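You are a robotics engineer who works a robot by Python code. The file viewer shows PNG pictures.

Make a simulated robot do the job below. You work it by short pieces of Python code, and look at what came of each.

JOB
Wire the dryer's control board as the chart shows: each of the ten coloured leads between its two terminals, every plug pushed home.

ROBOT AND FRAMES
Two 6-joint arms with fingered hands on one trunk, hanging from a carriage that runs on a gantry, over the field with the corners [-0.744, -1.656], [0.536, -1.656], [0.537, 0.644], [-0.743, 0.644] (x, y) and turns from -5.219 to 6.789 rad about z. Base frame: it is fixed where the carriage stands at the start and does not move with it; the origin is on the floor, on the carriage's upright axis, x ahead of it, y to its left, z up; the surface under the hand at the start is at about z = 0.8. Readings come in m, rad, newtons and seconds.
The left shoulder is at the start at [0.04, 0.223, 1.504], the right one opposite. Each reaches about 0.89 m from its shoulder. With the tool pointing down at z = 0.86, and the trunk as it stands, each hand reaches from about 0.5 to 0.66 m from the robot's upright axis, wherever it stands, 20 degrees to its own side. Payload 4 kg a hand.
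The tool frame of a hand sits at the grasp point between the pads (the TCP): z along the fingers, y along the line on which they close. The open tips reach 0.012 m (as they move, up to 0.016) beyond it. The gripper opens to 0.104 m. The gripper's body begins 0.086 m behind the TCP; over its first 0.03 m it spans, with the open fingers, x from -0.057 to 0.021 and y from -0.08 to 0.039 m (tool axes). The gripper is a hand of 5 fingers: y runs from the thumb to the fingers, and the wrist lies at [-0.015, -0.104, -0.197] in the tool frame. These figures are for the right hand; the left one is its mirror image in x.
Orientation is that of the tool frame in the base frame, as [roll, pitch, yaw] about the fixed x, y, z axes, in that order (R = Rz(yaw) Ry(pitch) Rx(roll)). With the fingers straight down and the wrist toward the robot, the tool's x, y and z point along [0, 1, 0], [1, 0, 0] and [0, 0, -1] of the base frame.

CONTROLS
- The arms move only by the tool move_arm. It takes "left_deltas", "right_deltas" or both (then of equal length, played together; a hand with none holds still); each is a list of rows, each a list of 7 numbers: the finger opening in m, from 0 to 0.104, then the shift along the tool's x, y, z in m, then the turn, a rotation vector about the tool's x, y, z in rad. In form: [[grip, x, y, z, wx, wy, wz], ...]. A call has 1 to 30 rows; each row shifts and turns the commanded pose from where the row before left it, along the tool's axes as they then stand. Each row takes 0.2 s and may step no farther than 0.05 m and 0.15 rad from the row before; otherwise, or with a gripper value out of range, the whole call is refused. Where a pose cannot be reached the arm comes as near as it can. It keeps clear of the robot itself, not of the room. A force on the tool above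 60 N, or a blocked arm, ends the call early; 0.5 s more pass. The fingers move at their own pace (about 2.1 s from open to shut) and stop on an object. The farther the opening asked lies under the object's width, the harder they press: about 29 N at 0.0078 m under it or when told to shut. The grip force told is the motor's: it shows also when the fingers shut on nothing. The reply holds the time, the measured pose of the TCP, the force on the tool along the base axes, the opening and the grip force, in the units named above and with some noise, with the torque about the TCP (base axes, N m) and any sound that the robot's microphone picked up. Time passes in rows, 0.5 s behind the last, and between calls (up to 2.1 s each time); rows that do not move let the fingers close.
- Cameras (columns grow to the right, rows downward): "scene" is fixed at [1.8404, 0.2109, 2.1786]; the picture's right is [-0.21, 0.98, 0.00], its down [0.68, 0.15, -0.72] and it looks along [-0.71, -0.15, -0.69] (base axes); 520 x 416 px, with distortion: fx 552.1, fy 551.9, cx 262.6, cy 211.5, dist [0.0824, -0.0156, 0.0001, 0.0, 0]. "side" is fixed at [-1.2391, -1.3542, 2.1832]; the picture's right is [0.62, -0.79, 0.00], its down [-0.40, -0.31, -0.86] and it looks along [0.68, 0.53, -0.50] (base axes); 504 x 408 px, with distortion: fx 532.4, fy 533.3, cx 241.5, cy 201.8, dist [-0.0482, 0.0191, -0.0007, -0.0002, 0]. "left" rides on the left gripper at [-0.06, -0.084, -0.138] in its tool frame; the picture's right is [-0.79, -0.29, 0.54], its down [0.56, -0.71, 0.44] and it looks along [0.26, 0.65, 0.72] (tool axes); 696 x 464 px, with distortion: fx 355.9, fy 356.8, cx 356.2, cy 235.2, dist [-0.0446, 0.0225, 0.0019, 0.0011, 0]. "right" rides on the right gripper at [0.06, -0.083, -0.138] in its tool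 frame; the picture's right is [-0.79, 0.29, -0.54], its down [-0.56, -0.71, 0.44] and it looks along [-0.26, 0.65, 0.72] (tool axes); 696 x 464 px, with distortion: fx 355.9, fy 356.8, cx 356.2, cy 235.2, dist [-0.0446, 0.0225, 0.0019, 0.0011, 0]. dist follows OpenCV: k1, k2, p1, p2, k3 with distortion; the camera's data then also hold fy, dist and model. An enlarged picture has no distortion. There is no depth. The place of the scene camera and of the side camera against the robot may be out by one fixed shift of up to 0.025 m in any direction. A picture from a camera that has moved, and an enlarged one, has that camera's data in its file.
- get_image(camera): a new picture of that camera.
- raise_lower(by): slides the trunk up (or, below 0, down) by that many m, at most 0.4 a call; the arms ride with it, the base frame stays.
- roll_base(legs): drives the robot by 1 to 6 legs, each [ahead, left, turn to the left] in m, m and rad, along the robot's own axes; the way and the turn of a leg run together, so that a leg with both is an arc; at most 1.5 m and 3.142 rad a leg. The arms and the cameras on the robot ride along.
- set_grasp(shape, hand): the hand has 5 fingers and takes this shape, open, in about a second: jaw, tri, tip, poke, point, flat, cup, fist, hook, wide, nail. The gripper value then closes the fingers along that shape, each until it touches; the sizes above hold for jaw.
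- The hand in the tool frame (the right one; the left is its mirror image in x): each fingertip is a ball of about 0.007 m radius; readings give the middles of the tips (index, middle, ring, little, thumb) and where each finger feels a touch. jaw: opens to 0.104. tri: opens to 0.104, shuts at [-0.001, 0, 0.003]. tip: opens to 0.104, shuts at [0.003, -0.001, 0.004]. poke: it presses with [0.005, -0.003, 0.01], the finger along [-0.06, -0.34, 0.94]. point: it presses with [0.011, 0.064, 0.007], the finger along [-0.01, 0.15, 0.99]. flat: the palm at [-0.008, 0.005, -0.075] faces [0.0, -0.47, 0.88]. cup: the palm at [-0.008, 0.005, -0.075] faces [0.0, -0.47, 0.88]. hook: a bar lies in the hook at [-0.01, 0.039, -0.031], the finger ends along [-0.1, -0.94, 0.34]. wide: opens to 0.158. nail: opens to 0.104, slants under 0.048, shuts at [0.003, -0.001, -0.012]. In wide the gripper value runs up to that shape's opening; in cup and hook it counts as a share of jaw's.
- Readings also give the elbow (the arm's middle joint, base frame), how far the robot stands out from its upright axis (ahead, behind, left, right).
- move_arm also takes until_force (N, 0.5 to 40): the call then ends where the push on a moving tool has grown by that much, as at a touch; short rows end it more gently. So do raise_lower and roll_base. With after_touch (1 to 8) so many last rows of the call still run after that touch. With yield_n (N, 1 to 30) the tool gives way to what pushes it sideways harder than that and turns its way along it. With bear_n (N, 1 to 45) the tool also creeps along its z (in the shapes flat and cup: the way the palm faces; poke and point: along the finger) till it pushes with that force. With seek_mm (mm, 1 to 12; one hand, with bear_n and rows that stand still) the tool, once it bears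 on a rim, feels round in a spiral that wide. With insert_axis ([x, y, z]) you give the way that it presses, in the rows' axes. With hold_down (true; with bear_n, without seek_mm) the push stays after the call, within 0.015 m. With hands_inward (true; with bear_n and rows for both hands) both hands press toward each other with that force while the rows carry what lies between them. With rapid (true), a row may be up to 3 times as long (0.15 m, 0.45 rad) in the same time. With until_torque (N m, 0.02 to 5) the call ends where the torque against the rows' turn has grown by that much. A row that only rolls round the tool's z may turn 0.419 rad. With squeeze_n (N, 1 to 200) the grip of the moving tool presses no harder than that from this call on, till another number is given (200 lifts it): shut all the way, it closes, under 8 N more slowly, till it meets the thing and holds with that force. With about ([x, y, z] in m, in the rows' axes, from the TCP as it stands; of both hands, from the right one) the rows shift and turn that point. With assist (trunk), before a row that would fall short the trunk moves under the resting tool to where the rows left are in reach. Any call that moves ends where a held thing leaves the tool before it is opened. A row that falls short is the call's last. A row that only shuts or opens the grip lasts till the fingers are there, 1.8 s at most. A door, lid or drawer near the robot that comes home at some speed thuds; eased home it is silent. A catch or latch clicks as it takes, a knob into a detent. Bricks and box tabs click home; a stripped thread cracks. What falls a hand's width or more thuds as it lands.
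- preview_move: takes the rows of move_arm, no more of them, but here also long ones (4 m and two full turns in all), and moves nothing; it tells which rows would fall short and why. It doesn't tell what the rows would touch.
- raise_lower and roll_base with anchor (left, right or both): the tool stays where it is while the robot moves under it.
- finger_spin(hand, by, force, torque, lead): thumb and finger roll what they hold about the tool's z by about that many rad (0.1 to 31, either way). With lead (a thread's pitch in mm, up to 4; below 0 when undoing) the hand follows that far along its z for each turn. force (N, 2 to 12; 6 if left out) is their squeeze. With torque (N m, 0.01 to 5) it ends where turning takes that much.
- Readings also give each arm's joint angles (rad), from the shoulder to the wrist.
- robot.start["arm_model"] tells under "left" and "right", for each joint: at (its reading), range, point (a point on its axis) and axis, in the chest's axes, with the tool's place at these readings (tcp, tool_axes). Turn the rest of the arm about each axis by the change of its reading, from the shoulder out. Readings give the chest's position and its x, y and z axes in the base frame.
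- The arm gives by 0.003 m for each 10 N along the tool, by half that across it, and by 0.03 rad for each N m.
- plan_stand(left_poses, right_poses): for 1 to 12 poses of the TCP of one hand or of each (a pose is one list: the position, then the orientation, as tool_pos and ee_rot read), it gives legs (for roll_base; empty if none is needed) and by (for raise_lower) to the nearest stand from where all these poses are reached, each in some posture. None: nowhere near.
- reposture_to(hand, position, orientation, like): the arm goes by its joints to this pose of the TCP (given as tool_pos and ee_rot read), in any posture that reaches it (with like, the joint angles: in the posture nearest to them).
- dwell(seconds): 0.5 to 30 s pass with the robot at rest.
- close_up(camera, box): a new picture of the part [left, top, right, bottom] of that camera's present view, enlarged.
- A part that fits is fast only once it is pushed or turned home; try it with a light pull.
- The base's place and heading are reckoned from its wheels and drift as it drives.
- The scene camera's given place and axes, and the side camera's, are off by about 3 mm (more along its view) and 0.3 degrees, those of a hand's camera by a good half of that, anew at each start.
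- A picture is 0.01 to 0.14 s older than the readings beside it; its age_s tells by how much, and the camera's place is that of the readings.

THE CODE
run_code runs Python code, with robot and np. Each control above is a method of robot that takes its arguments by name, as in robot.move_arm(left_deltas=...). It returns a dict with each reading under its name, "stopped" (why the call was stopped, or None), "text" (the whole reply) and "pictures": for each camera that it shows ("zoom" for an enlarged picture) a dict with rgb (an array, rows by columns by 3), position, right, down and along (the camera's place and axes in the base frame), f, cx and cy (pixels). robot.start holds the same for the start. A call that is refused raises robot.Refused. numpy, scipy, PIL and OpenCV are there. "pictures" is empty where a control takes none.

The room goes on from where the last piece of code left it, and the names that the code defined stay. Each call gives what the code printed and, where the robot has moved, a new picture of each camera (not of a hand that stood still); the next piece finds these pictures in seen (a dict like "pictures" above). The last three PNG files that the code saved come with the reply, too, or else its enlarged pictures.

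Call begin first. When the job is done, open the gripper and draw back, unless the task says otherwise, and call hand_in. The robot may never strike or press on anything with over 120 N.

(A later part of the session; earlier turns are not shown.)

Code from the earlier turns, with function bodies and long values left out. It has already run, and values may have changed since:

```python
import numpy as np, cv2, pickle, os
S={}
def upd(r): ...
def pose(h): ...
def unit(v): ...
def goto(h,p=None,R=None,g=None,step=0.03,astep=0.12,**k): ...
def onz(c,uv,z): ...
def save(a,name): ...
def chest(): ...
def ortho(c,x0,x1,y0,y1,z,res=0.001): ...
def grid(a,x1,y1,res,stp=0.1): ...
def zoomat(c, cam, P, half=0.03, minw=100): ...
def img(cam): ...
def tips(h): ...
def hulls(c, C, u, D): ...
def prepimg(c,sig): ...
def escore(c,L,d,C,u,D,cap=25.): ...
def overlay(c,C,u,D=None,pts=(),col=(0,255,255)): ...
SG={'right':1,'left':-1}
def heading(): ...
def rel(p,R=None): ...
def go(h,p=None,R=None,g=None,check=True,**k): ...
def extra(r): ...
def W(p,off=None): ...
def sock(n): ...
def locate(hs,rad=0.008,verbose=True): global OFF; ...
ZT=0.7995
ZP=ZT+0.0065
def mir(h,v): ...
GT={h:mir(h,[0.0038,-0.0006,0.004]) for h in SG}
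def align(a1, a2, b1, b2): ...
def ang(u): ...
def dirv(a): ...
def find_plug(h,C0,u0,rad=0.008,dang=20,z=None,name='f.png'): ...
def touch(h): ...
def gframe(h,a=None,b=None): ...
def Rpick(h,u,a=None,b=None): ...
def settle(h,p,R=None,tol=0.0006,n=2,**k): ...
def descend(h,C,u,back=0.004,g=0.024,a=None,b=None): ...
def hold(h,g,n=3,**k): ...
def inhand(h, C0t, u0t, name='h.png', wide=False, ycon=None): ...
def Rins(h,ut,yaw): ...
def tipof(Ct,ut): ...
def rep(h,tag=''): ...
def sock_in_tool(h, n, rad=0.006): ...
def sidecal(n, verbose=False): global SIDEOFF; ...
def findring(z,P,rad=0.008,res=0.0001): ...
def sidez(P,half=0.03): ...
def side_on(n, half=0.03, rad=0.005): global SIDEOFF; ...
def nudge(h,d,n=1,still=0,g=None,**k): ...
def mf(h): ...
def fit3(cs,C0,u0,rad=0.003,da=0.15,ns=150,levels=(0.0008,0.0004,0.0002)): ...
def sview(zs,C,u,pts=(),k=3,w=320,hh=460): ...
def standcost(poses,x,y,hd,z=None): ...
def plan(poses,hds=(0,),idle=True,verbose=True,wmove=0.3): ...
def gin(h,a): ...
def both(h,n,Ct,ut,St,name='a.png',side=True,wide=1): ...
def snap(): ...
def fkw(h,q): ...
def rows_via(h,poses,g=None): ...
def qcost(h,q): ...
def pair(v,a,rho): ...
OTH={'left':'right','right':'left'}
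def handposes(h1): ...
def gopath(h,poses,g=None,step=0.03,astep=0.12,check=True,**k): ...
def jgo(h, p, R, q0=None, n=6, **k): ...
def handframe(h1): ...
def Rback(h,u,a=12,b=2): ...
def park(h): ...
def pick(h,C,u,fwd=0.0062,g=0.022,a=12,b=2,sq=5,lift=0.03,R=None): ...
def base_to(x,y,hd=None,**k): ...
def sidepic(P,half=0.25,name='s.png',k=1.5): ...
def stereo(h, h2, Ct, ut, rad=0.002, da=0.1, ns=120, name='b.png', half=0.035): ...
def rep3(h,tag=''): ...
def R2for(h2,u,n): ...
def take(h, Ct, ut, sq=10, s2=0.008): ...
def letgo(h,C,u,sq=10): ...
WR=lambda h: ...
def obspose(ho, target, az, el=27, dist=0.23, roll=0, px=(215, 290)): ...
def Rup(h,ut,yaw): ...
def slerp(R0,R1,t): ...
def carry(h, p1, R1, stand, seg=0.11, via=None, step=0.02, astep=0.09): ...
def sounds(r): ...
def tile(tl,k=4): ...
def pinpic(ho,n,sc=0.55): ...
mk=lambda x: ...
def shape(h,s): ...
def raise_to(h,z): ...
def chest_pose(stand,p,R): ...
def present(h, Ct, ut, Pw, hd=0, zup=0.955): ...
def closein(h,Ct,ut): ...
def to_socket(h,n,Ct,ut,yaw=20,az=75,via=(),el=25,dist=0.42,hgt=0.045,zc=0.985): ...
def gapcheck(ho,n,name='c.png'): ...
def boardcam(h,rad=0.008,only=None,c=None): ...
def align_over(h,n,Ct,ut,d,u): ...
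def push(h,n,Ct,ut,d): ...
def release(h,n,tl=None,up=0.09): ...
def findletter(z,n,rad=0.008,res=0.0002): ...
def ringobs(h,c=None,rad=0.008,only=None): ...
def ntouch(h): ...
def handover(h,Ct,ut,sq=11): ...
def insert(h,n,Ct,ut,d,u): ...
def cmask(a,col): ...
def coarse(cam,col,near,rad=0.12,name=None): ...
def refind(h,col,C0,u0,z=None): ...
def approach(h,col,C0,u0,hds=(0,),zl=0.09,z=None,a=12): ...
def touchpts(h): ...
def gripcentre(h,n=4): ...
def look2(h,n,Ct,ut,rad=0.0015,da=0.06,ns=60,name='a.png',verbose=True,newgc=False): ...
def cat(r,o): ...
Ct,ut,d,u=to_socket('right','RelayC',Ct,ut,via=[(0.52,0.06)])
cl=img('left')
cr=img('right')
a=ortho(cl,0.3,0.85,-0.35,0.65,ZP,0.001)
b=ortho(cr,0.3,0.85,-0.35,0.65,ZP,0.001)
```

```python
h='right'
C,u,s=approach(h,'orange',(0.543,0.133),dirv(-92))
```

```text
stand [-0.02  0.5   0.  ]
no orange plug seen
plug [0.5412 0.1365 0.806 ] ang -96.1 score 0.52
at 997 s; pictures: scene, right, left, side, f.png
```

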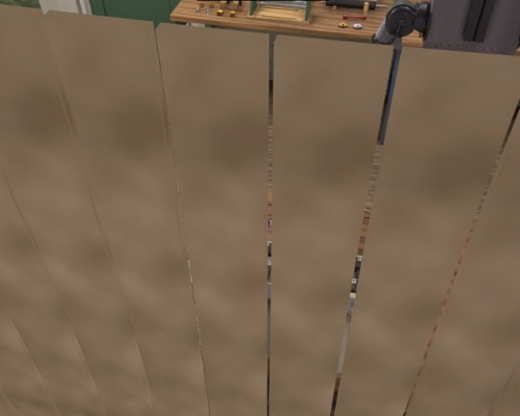

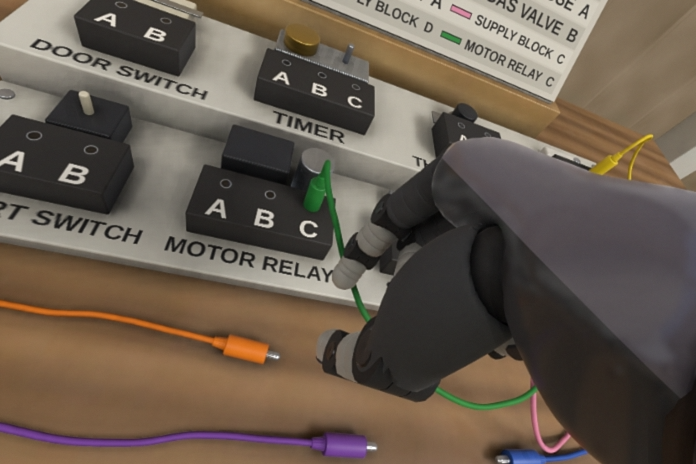

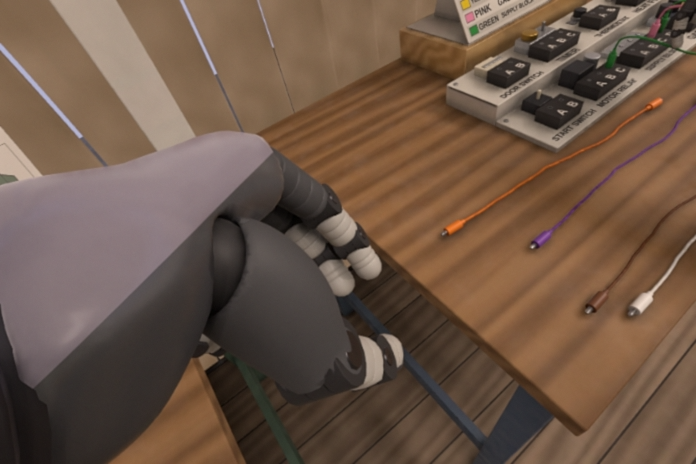

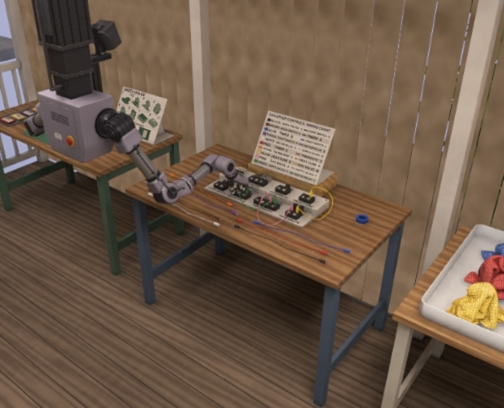

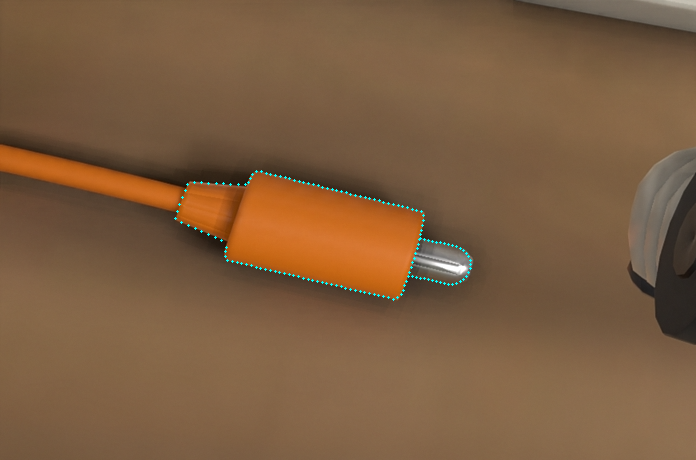

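```python
Ct,ut=pick(h,C,u)
```

```text
down: off [-1.1  1.7  2.9] touch [[0.0026, 0.0186, 0.0121], -, -, -, -] stop True
shut t 1004.2 w 0.0059 gf 5.3 F [-0.2, -0.1, 2.4] tips [  5.8   9.2   5.2  -0.6 -13.    3. ] touch [[0.0044, 0.0049, 0.0058], -, -, -, [0.0015, -0.0074, 0.0042]] 
lift t 1006.0 w 0.0062 gf 4.9 F [0.9, -0.2, 0.3] tips [  5.8   9.2   5.2  -0.6 -13.    3. ] touch [[0.0039, 0.0034, 0.0057], -, -, -, [0.0012, -0.0065, 0.004]]
at 1006 s; pictures: scene, right, side
```

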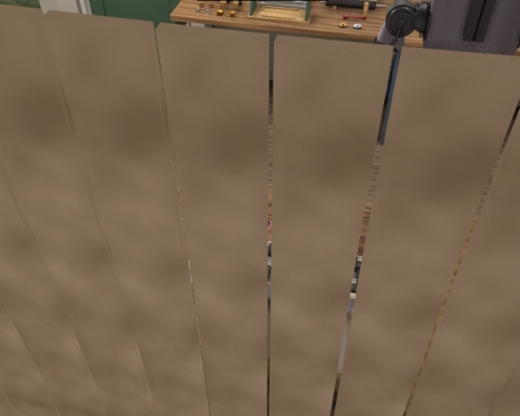

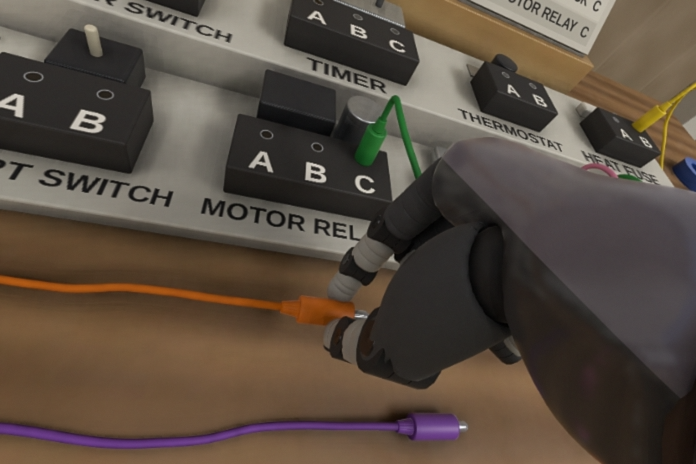

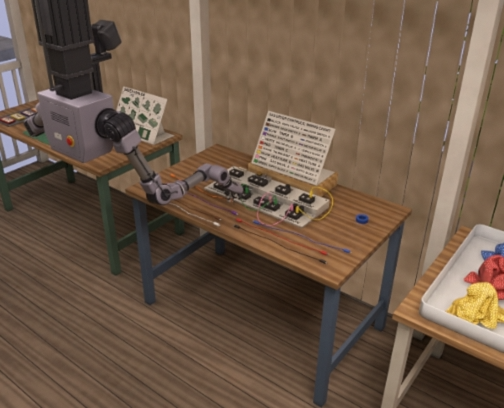

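```python
p,R=pose(h)
go(h,[p[0]-0.02,p[1]+0.01,0.94],R,step=0.012)
c=chest()[0]
carry(h,np.array([0.40,0.06,0.95]),R,(c[0]-0.14,c[1]-0.10,0),step=0.018)
Ct,ut=present(h,Ct,ut,(0.39,-0.24))
```

```text
presented t 1035.3 w 0.0049 gf 4.7 F [0.3, -0.8, -0.6] tips [  5.9   9.1   4.4  -0.8 -11.9   2.7] touch [[0.0036, 0.0036, 0.0047], -, -, -, [-0.0006, -0.0073, 0.0046]] 
stereo Ct [ 7.1 -3.2  9. ] ut [-0.888  0.341 -0.308] cam2 shift -1.5 score 0.42
at 1040 s; pictures: scene, right, left, side, a.png
```

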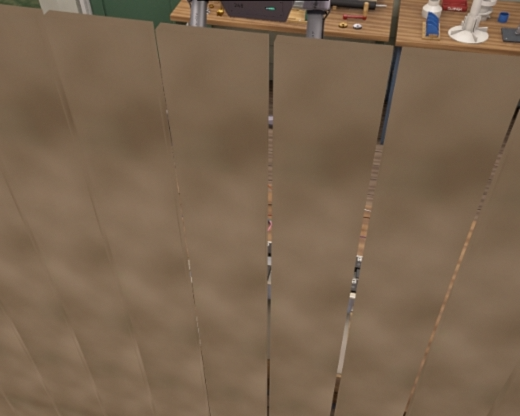

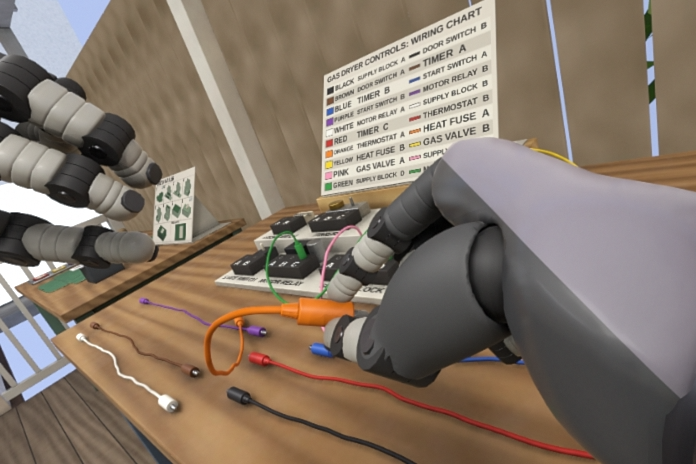

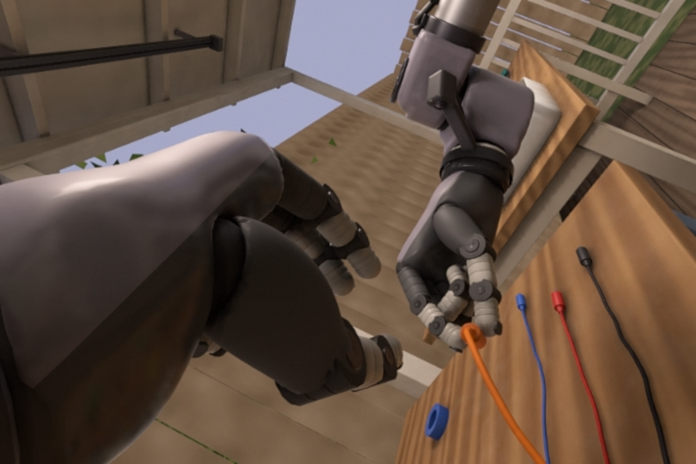

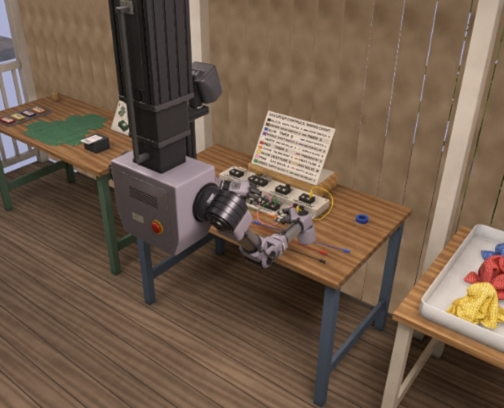

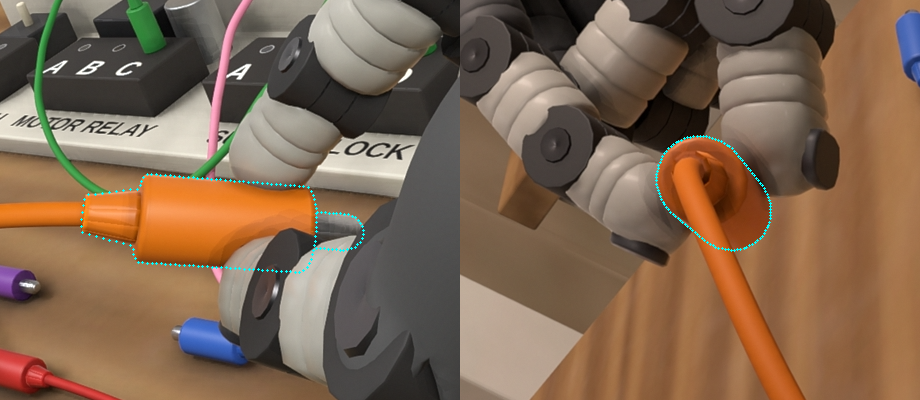

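```python
c=img('right'); z=zoomat(c,'right',np.array([0.49,0.12,ZP]),0.07); save(z['rgb'],'c.png')
print(onz(c,(240,322),ZP))
Ct,ut=handover(h,Ct,ut); h='left'
```

```text
[0.5014 0.1271 0.806 ]
stereo Ct [ 7.1 -4.3  7.9] ut [-0.858  0.4   -0.321] cam2 shift -1.4 score 0.36
pinch ahead 5.9, take behind 7.6
in [-0.8 -1.3  0.4] [[-0.0104, 0.021, 0.0124], -, -, -, -]
shut t 1053.0 w 0.0 gf 8.2 F [-0.8, 0.1, 1.6] tips [-5.9  4.8  4.2 10.3  6.6  2.6  1.1 -4.1  1.8] touch [-, [0.0075, 0.003, 0.007], -, -, -] 
Traceback (most recent call last):
  File "code103", line 3, in <module>
    Ct,ut=handover(h,Ct,ut); h='left'
          ~~~~~~~~^^^^^^^^^
RuntimeError: taker has not three touches
at 1053 s; pictures: scene, right, left, side, c.png, a.png
```

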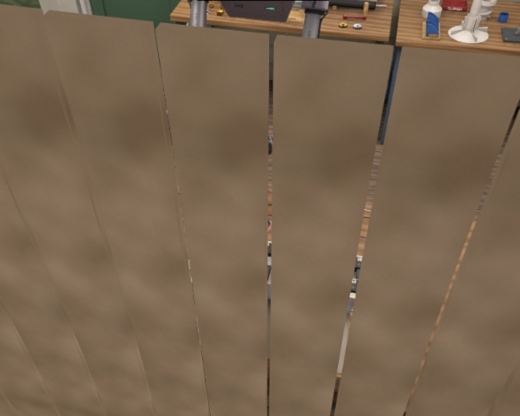

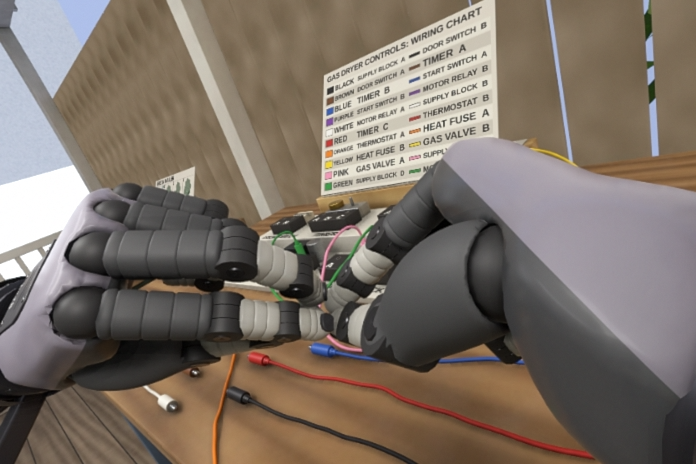

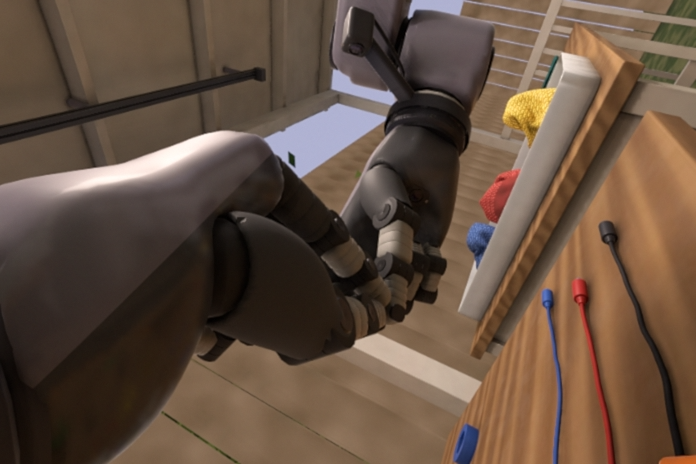

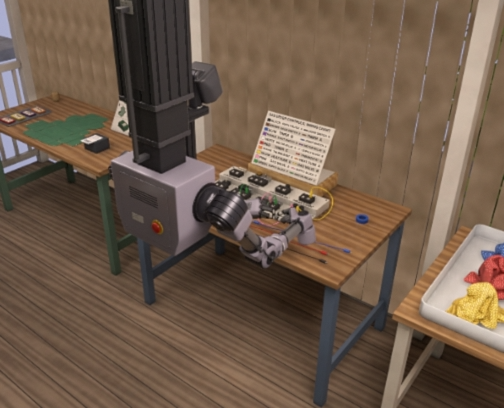

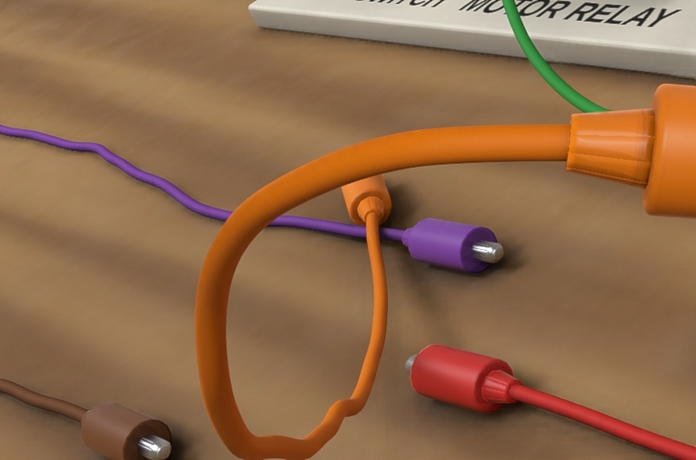

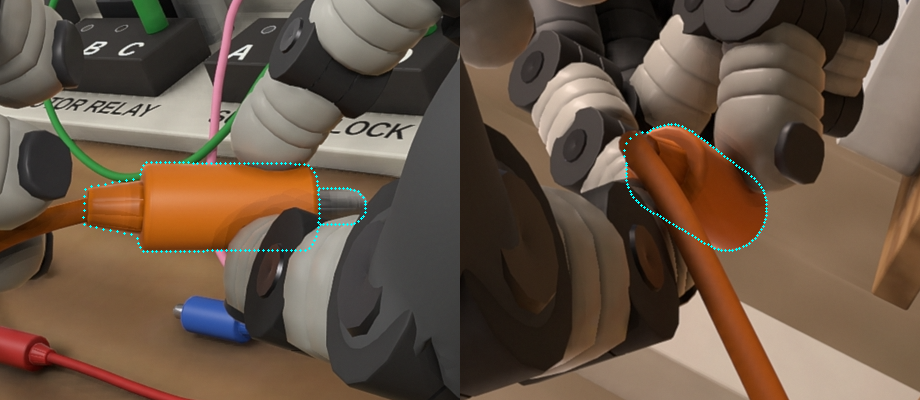

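```python
hold('left',0.03,4)
p,R=pose('left'); goto('left',p-R[:,2]*0.07,step=0.01)
hold('right',0.022,3)
p,R=pose('right'); goto('right',p-R[:,2]*0.04+[0,0,0.04],step=0.015)
park('left'); park('right')
cl=img('left'); cr=img('right')
a=ortho(cl,0.25,0.7,-0.5,0.35,ZP,0.001); b=ortho(cr,0.25,0.7,-0.5,0.35,ZP,0.001)
save(np.vstack([grid(a,0.7,0.35,0.001),grid(b,0.7,0.35,0.001)]),'a.png')
```

```text
at 1067 s; pictures: scene, right, left, side, a.png
```

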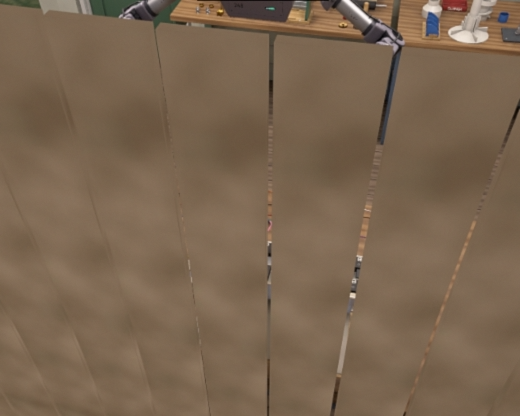

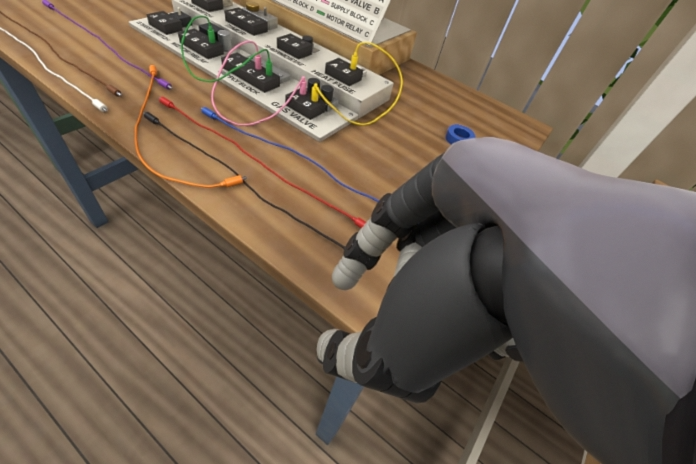

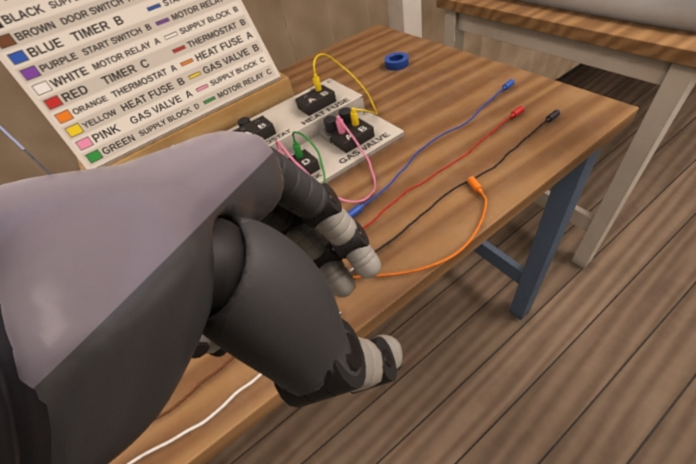

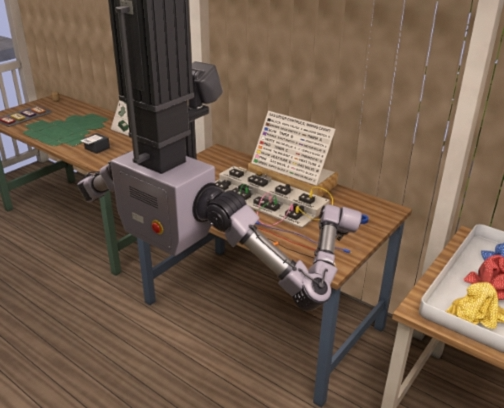

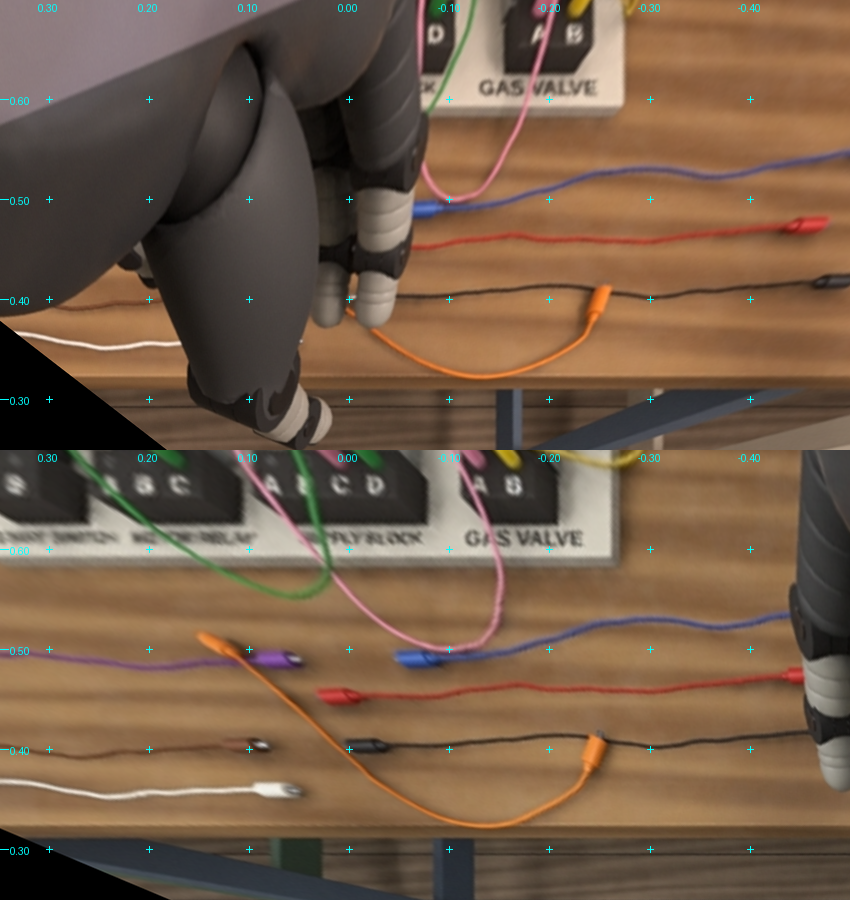

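```python
h='right'
u0=dirv(-90); Cc=np.array([0.365,-0.38,ZP]); R=Rback(h,u0,12,2)
stand=plan([(h,Cc+[0,0,0.004],R),(h,Cc+[0,0,0.14],R)],wmove=0.05,verbose=False); print(np.round(stand,2))
pc,Rc=chest_pose(stand,np.r_[Cc[:2],1.03],R); jgo(h,*rel(pc,Rc)); base_to(*stand)
go(h,Cc+[0,0,0.03],R,g=0.012)
def tryab(h,a,b,g=0.012):
    R=Rback(h,u0,a,b); P=Cc-R@GT[h]
    go(h,P+[0,0,0.009],R,g=g,step=0.01); r=goto(h,P+[0,0,-0.003],R,step=0.0012,until_force=2.0)
    hs=[]
    for i in range(3):
        upd(robot.dwell(seconds=0.5)); p,Rm=pose(h); hs.append((p+tips(h)@Rm.T)[:,2]-ZT)
    print(a,b,'tip heights',(np.mean(hs,0)*1000).round(1),'F',mf(h),touch(h))
    nudge(h,[0,0,0.009],n=2)
for a,b in [(12,2),(12,-2),(12,-6),(3,-2),(22,-2)]: tryab(h,a,b)
```

```text
[-0.2  -0.02  0.  ]
12 2 tip heights [ 9.4 56.7 60.5 64.3 10.1] F [0.06 0.16 0.54] [-, -, -, -, [-0.0056, -0.0154, 0.0122]]
12 -2 tip heights [12.1 58.2 61.9 65.5 11.1] F [-0.08 -0.15  0.49] [-, -, -, -, [-0.0056, -0.0162, 0.0116]]
12 -6 tip heights [12.9 57.5 61.  64.3  9.9] F [ 0.05 -0.21  0.21] None
3 -2 tip heights [ 8.8 58.4 64.7 70.8  8.8] F [ 0.   -0.26  0.37] [-, -, -, -, [0.0029, -0.0169, 0.0125]]
22 -2 tip heights [13.3 53.9 54.5 55.  11.1] F [-0.2  -0.07 -0.1 ] None
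at 1099 s; pictures: scene, right, left, side
```

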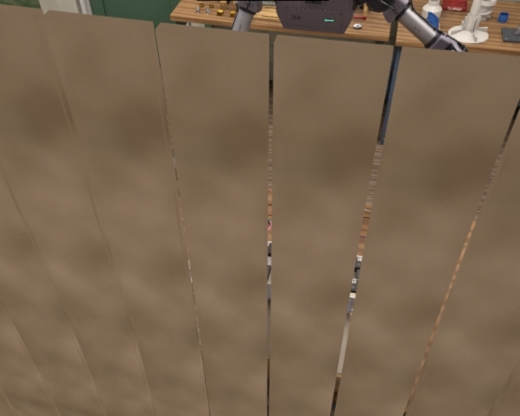

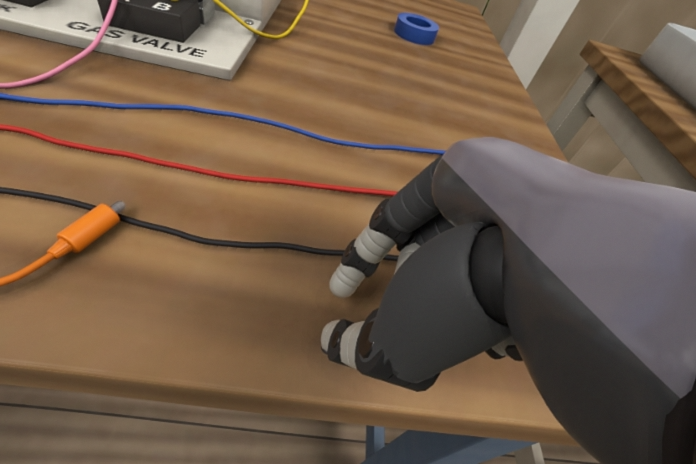

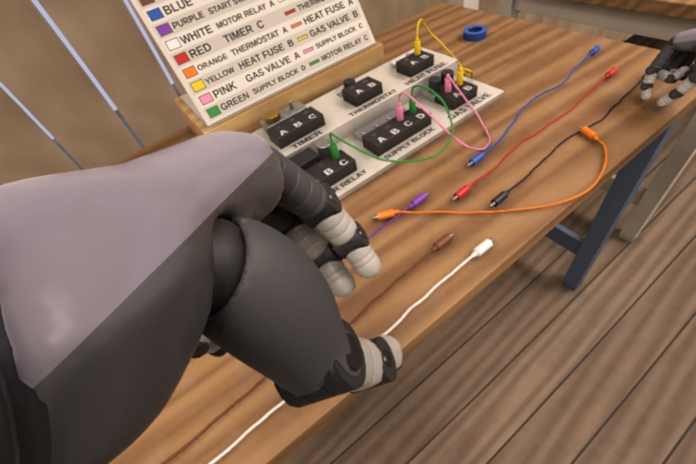

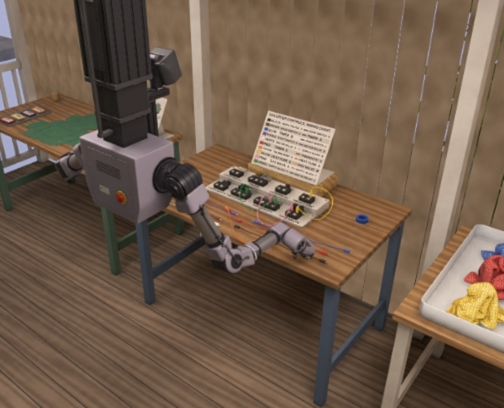

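```python
go(h,Cc+[0,0,0.07],Rback(h,u0,3,0))
shape(h,'nail')
tl=[]
for g in (0.036,0.024,0.018,0.012,0.006):
    hold(h,g,4); print(g,S[h+'_gripper_width'],(tips(h)*1000).round(1).tolist())
    p,R=pose(h)
    if g in(0.024,0.012):
        z=zoomat(img(h),h,p+R@[0,0,-0.012],0.04); tl.append(z['rgb'])
        z=zoomat(img('left'),'left',p+R@[0,0,-0.02],0.06); tl.append(z['rgb'] if z is not None else tl[0]*0)
hold(h,0.024,3)
save(tile(tl,2),'a.png')
```

```text
0.036 0.035 [[7.9, 23.6, -12.8], [-10.0, -4.0, -47.2], [-25.9, -6.0, -54.4], [-41.4, -9.4, -61.2], [0.6, -25.1, -13.6]]
0.024 0.0241 [[7.9, 17.8, -12.1], [-10.0, -4.0, -47.2], [-25.9, -6.0, -54.4], [-41.4, -9.4, -61.2], [-0.2, -19.9, -13.1]]
0.018 0.0174 [[6.8, 15.0, -11.8], [-10.0, -4.0, -47.2], [-25.9, -6.0, -54.4], [-42.5, -10.7, -62.0], [-0.2, -16.6, -12.8]]
0.012 0.0114 [[6.5, 11.9, -11.2], [-9.8, -4.7, -47.8], [-25.9, -6.0, -54.4], [-42.5, -10.7, -62.0], [0.8, -14.7, -12.9]]
0.006 0.0056 [[7.5, 8.6, -10.7], [-8.9, -4.4, -46.4], [-25.9, -6.0, -54.4], [-42.5, -10.7, -62.0], [0.4, -11.3, -13.4]]
at 1111 s; pictures: scene, right, side, a.png
```

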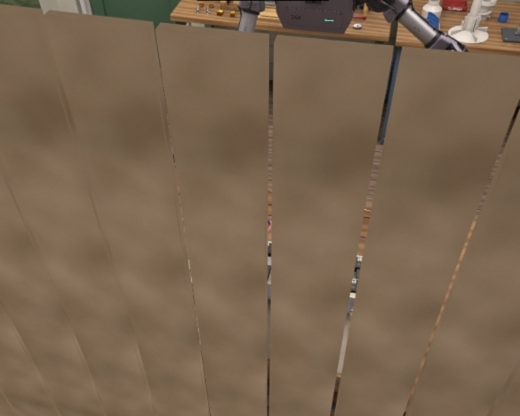

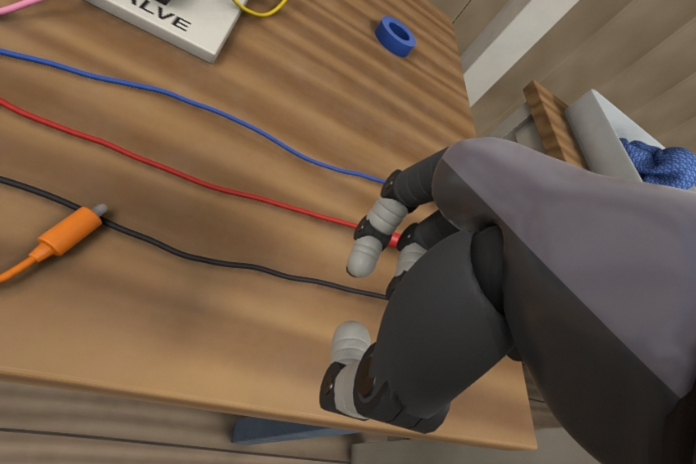

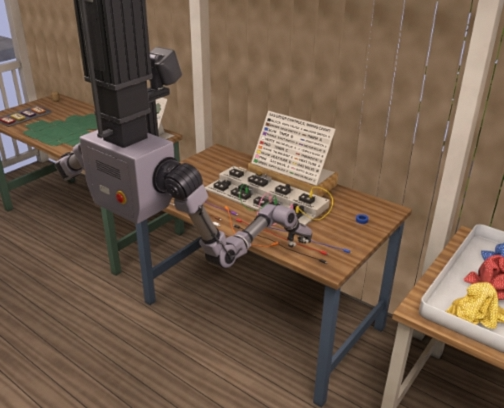

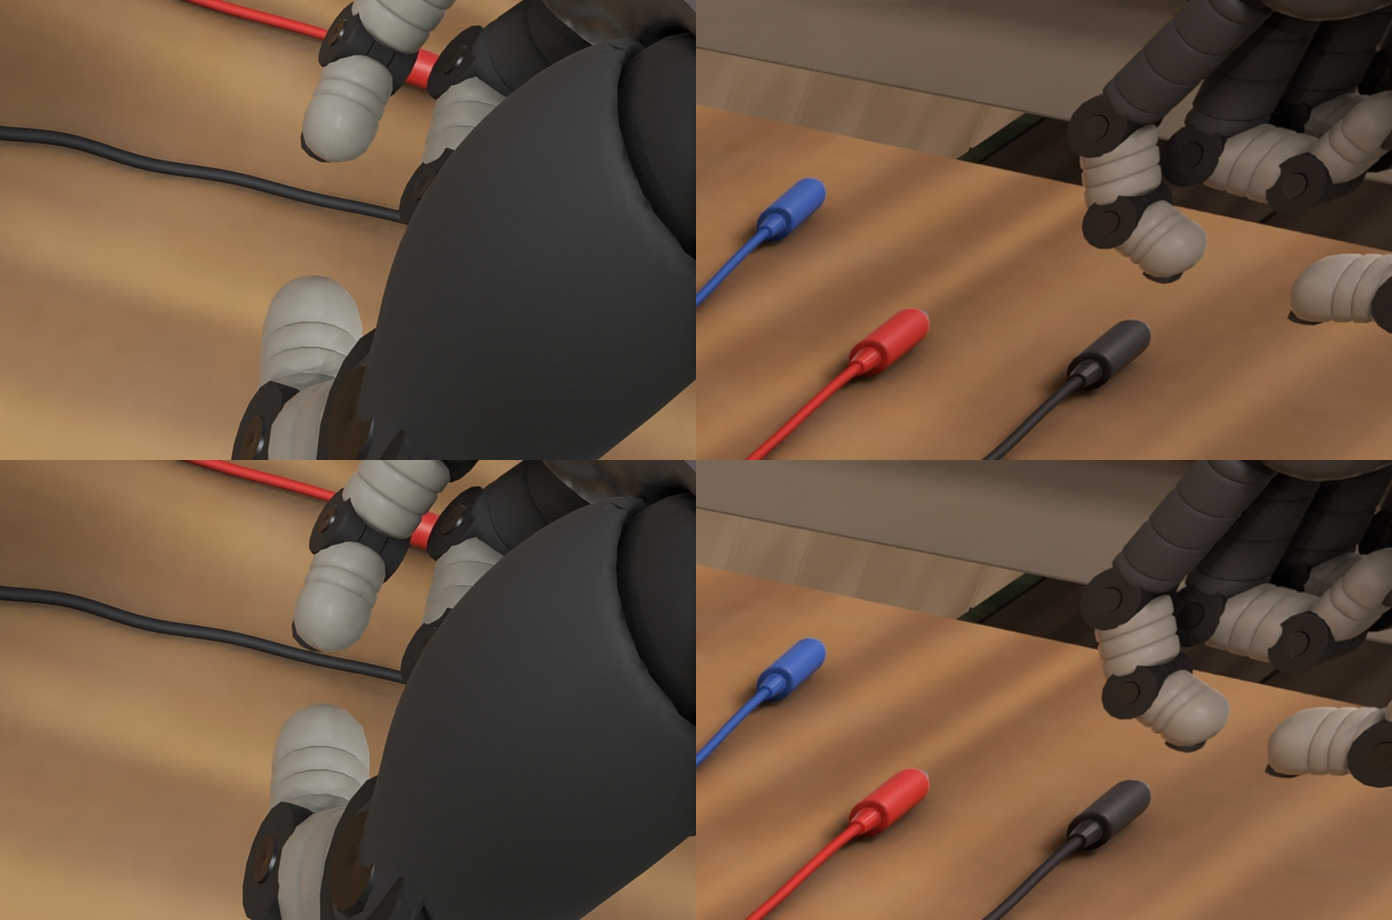

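```python
GN={k:mir(k,[0.0036,-0.0013,-0.0122]) for k in SG}; NN={k:unit(mir(k,[0.21,0.976,0.0])) for k in SG}
def Rnail(h,u,a=0,b=0):
    a,b=np.radians([a,b]); d=np.array([-np.sin(a)*np.cos(b),np.sin(b),np.cos(a)*np.cos(b)])
    ut=-unit(np.cross([0.21,0.976,0.0],d)); return align(mir(h,ut),mir(h,d),u,[0,0,-1])
def approachN(h,C0,u0,hds=(0,),zl=0.08,z=None,rad=0.012,dang=25):
    h2=OTH[h]; C0=np.array([C0[0],C0[1],ZP if z is None else z]); R=Rnail(h,u0)
    stand=plan([(h,C0-[0,0,0.012],R),(h,C0+[0,0,0.13],R)],hds=hds,wmove=0.05,verbose=False); print('stand',np.round(stand,2))
    for k in (h2,h): raise_to(k,1.02)
    park(h2)
    pl=C0+u0*0.035+[0,0,zl]
    pc,Rc=chest_pose(stand,np.r_[pl[:2],1.03],R); jgo(h,*rel(pc,Rc))
    shape(h,'nail'); shape(h2,'tri'); hold(h2,0.03,1); hold(h,0.024,1)
    base_to(*stand)
    go(h,pl,R); hold(h,0.024,3)
    return find_plug(h,C0,u0,rad=rad,dang=dang,z=z)
C,u,s=approachN('right',(0.397,-0.248),dirv(-18),hds=(0,20,40))
```

```text
stand [-0.2  -0.16 20.  ]
plug [ 0.3978 -0.2455  0.806 ] ang -20.3 score 0.57
at 1122 s; pictures: scene, right, left, side, f.png
```

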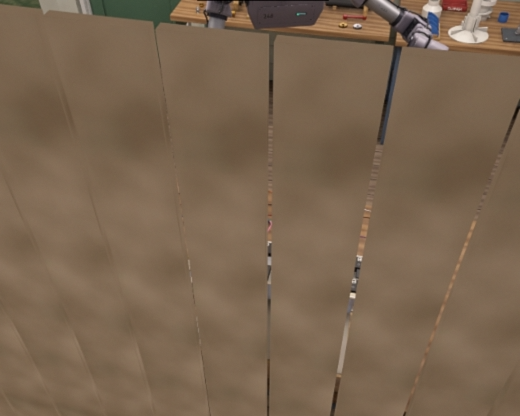

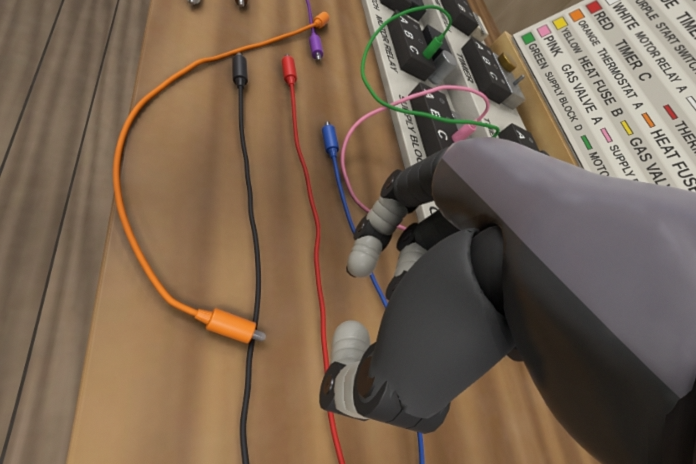

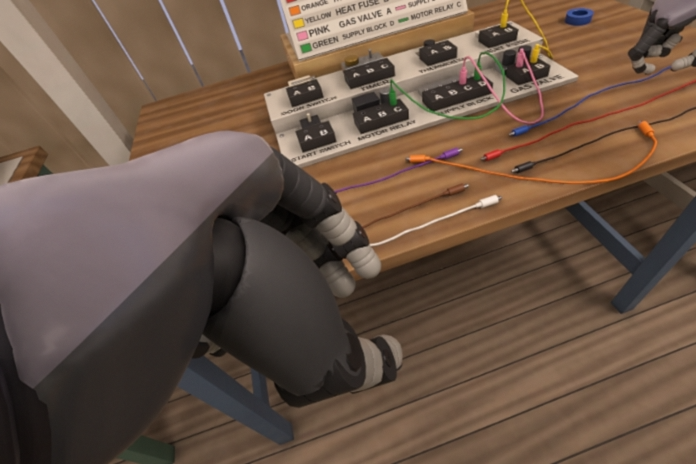

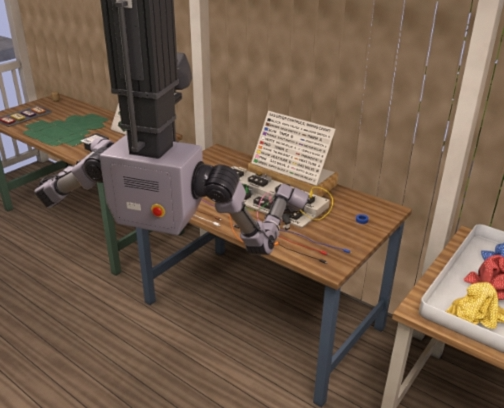

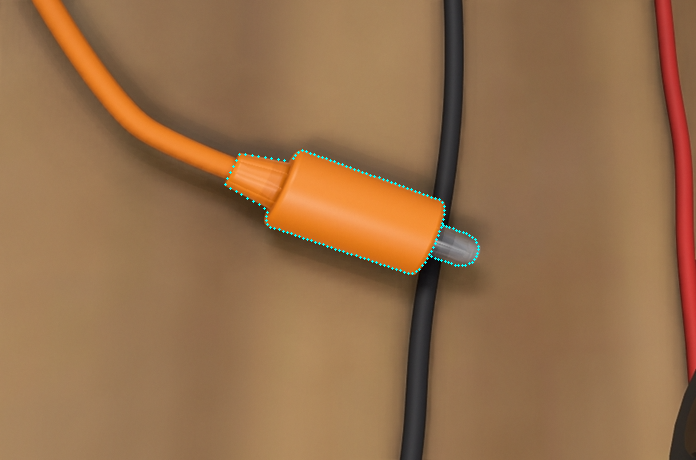

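```python
def pickN(h,C,u,fwd=0.0068,g=0.023,sq=5,lift=0.03,R=None):
    if R is None: R=Rnail(h,u)
    P=C+u*fwd-R@GN[h]
    go(h,P+[0,0,0.03],R,g=g); goto(h,P+[0,0,0.012],R); settle(h,P+[0,0,0.012],R,n=3)
    r=goto(h,P+[0,0,-0.002],R,step=0.0012,until_force=2.0)
    p,Rm=pose(h); print('down: off',((p-P)*1000).round(1),'touch',touch(h),'stop',bool(r['stopped']))
    if (p-P)[2]>0.005: raise RuntimeError('stopped high')
    r=hold(h,0.0,4,squeeze_n=sq,bear_n=3); rep(h,'shut')
    p,R=pose(h); Ct,ut=R.T@(C-p),R.T@u; print('Ct',(Ct*1000).round(1))
    r=nudge(h,[0,0,lift],n=int(lift/0.007)+1); rep(h,'lift')
    if r['stopped']: raise RuntimeError(r['stopped'])
    return Ct,ut
Ct,ut=pickN(h,C,u,fwd=-0.002,lift=0.012)
tl=[]
for i in range(4):
    p,R=pose(h); tl.append(zoomat(img(h),h,p+R@Ct,0.025)['rgb'][:,100:600]); upd(robot.dwell(seconds=12)); rep(h)
save(tile(tl,2),'a.png')
```

```text
down: off [2.  1.2 0.9] touch [[0.0087, 0.0151, -0.0058], -, -, -, -] stop True
shut t 1130.0 w 0.0083 gf 4.7 F [-0.7, 1.4, 2.4] tips [  6.8   8.1 -12.6  -0.3 -13.8 -14.7] touch [[0.0065, 0.0049, -0.0114], -, -, -, [0.0028, -0.0085, -0.0113]] 
Ct [  3.7  -1.7 -10.8]
lift t 1130.9 w 0.0081 gf 4.8 F [0.1, -0.7, -1.2] tips [  6.8   8.1 -12.6   0.  -14.5 -12.6] touch [[0.0051, 0.004, -0.012], -, -, -, [0.001, -0.0092, -0.0117]] 
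 t 1142.9 w 0.0075 gf 5.1 F [0.3, -0.3, 0.0] tips [  7.3  10.  -12.    0.9 -13.9 -12.6] touch [[0.0052, 0.0039, -0.0107], -, -, -, [0.0017, -0.008, -0.0123]] 
 t 1154.9 w 0.0084 gf 5.1 F [0.5, -0.6, 0.1] tips [  7.3  10.  -12.    0.9 -13.9 -12.6] touch [[0.005, 0.0044, -0.012], -, -, -, [0.0022, -0.0079, -0.0125]] 
 t 1166.9 w 0.0079 gf 4.7 F [0.2, 0.3, 0.2] tips [  7.3  10.  -12.    0.9 -13.9 -12.6] touch [[0.004, 0.0033, -0.0119], -, -, -, [0.0017, -0.008, -0.0116]] 
 t 1178.9 w 0.0079 gf 4.7 F [0.2, 0.2, 0.6] tips [  7.3  10.  -12.   -0.1 -14.1 -12.9] touch [[0.0038, 0.0049, -0.0118], -, -, -, [0.0018, -0.0085, -0.0122]]
at 1179 s; pictures: scene, right, side, a.png
```

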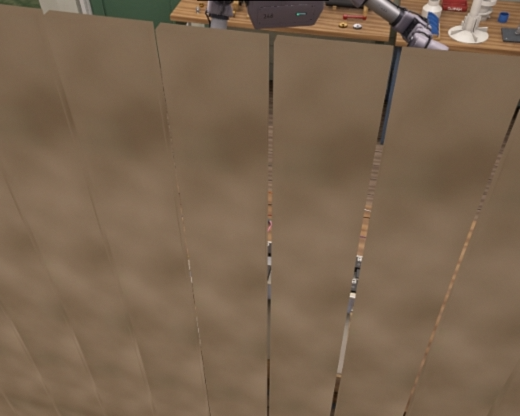

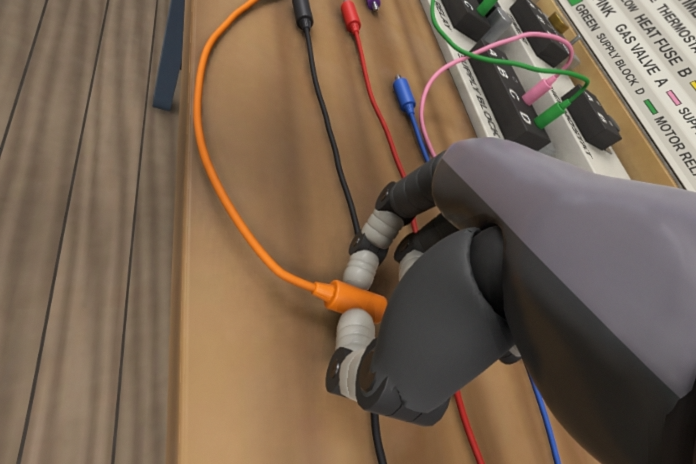

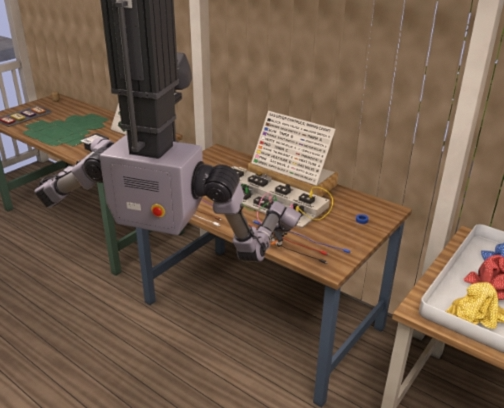

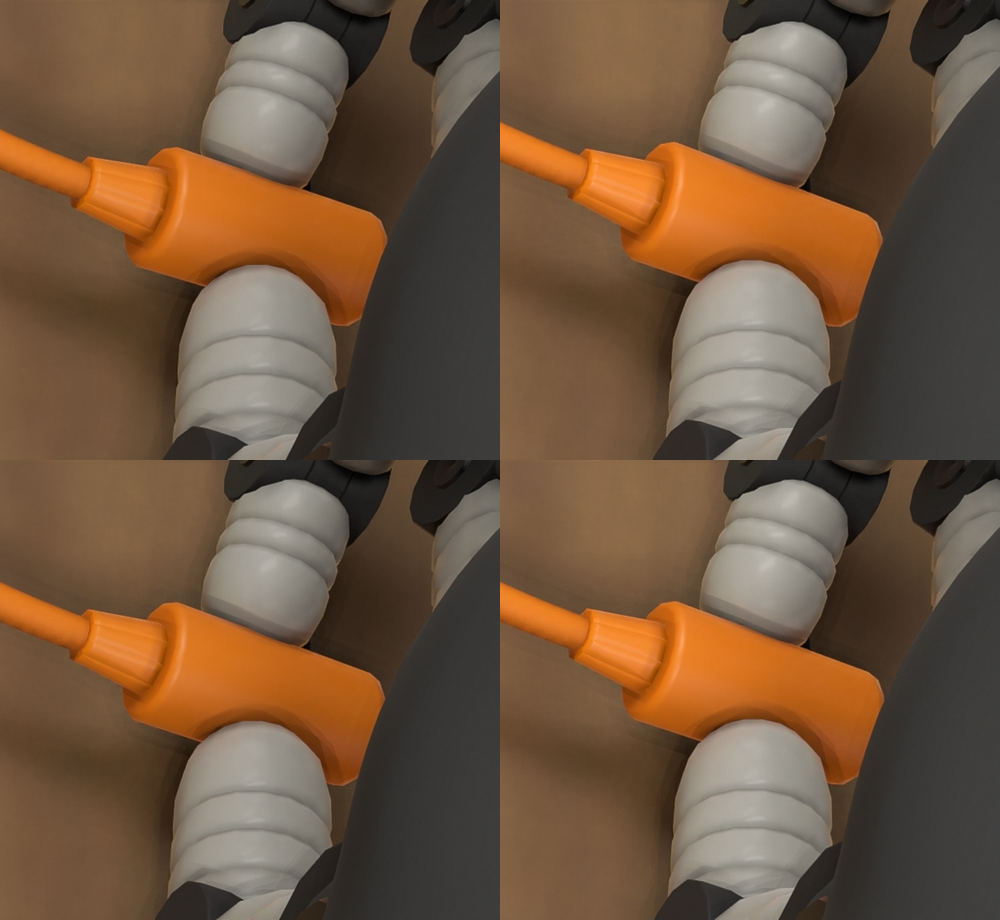

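```python
def setdown(h,Ct,xy,ut,uw,stand=None):
    R=Rnail(h,uw); P=np.array([xy[0],xy[1],ZP])-R@Ct
    if stand is None: go(h,P+[0,0,0.014],R,step=0.01,astep=0.08)
    else: carry(h,P+[0,0,0.02],R,stand,step=0.012)
    r=goto(h,P+[0,0,-0.002],R,step=0.0015,until_force=1.5); print('set down',((pose(h)[0]-P)*1000).round(1))
    hold(h,0.024,4); nudge(h,[0,0,0.03],n=4)
setdown(h,Ct,(0.368,-0.262),ut,dirv(-55))
p,R=pose(h); C0=np.array([0.368,-0.262,ZP]); u0=dirv(-55)
go(h,C0+u0*0.035+[0,0,0.08],R)
C,u,s=find_plug(h,C0,u0,rad=0.012,dang=30)
```

```text
set down [-0.5 -0.1 -1.3]
plug [ 0.3683 -0.2633  0.806 ] ang -51.2 score 0.57
at 1188 s; pictures: scene, right, side, f.png
```

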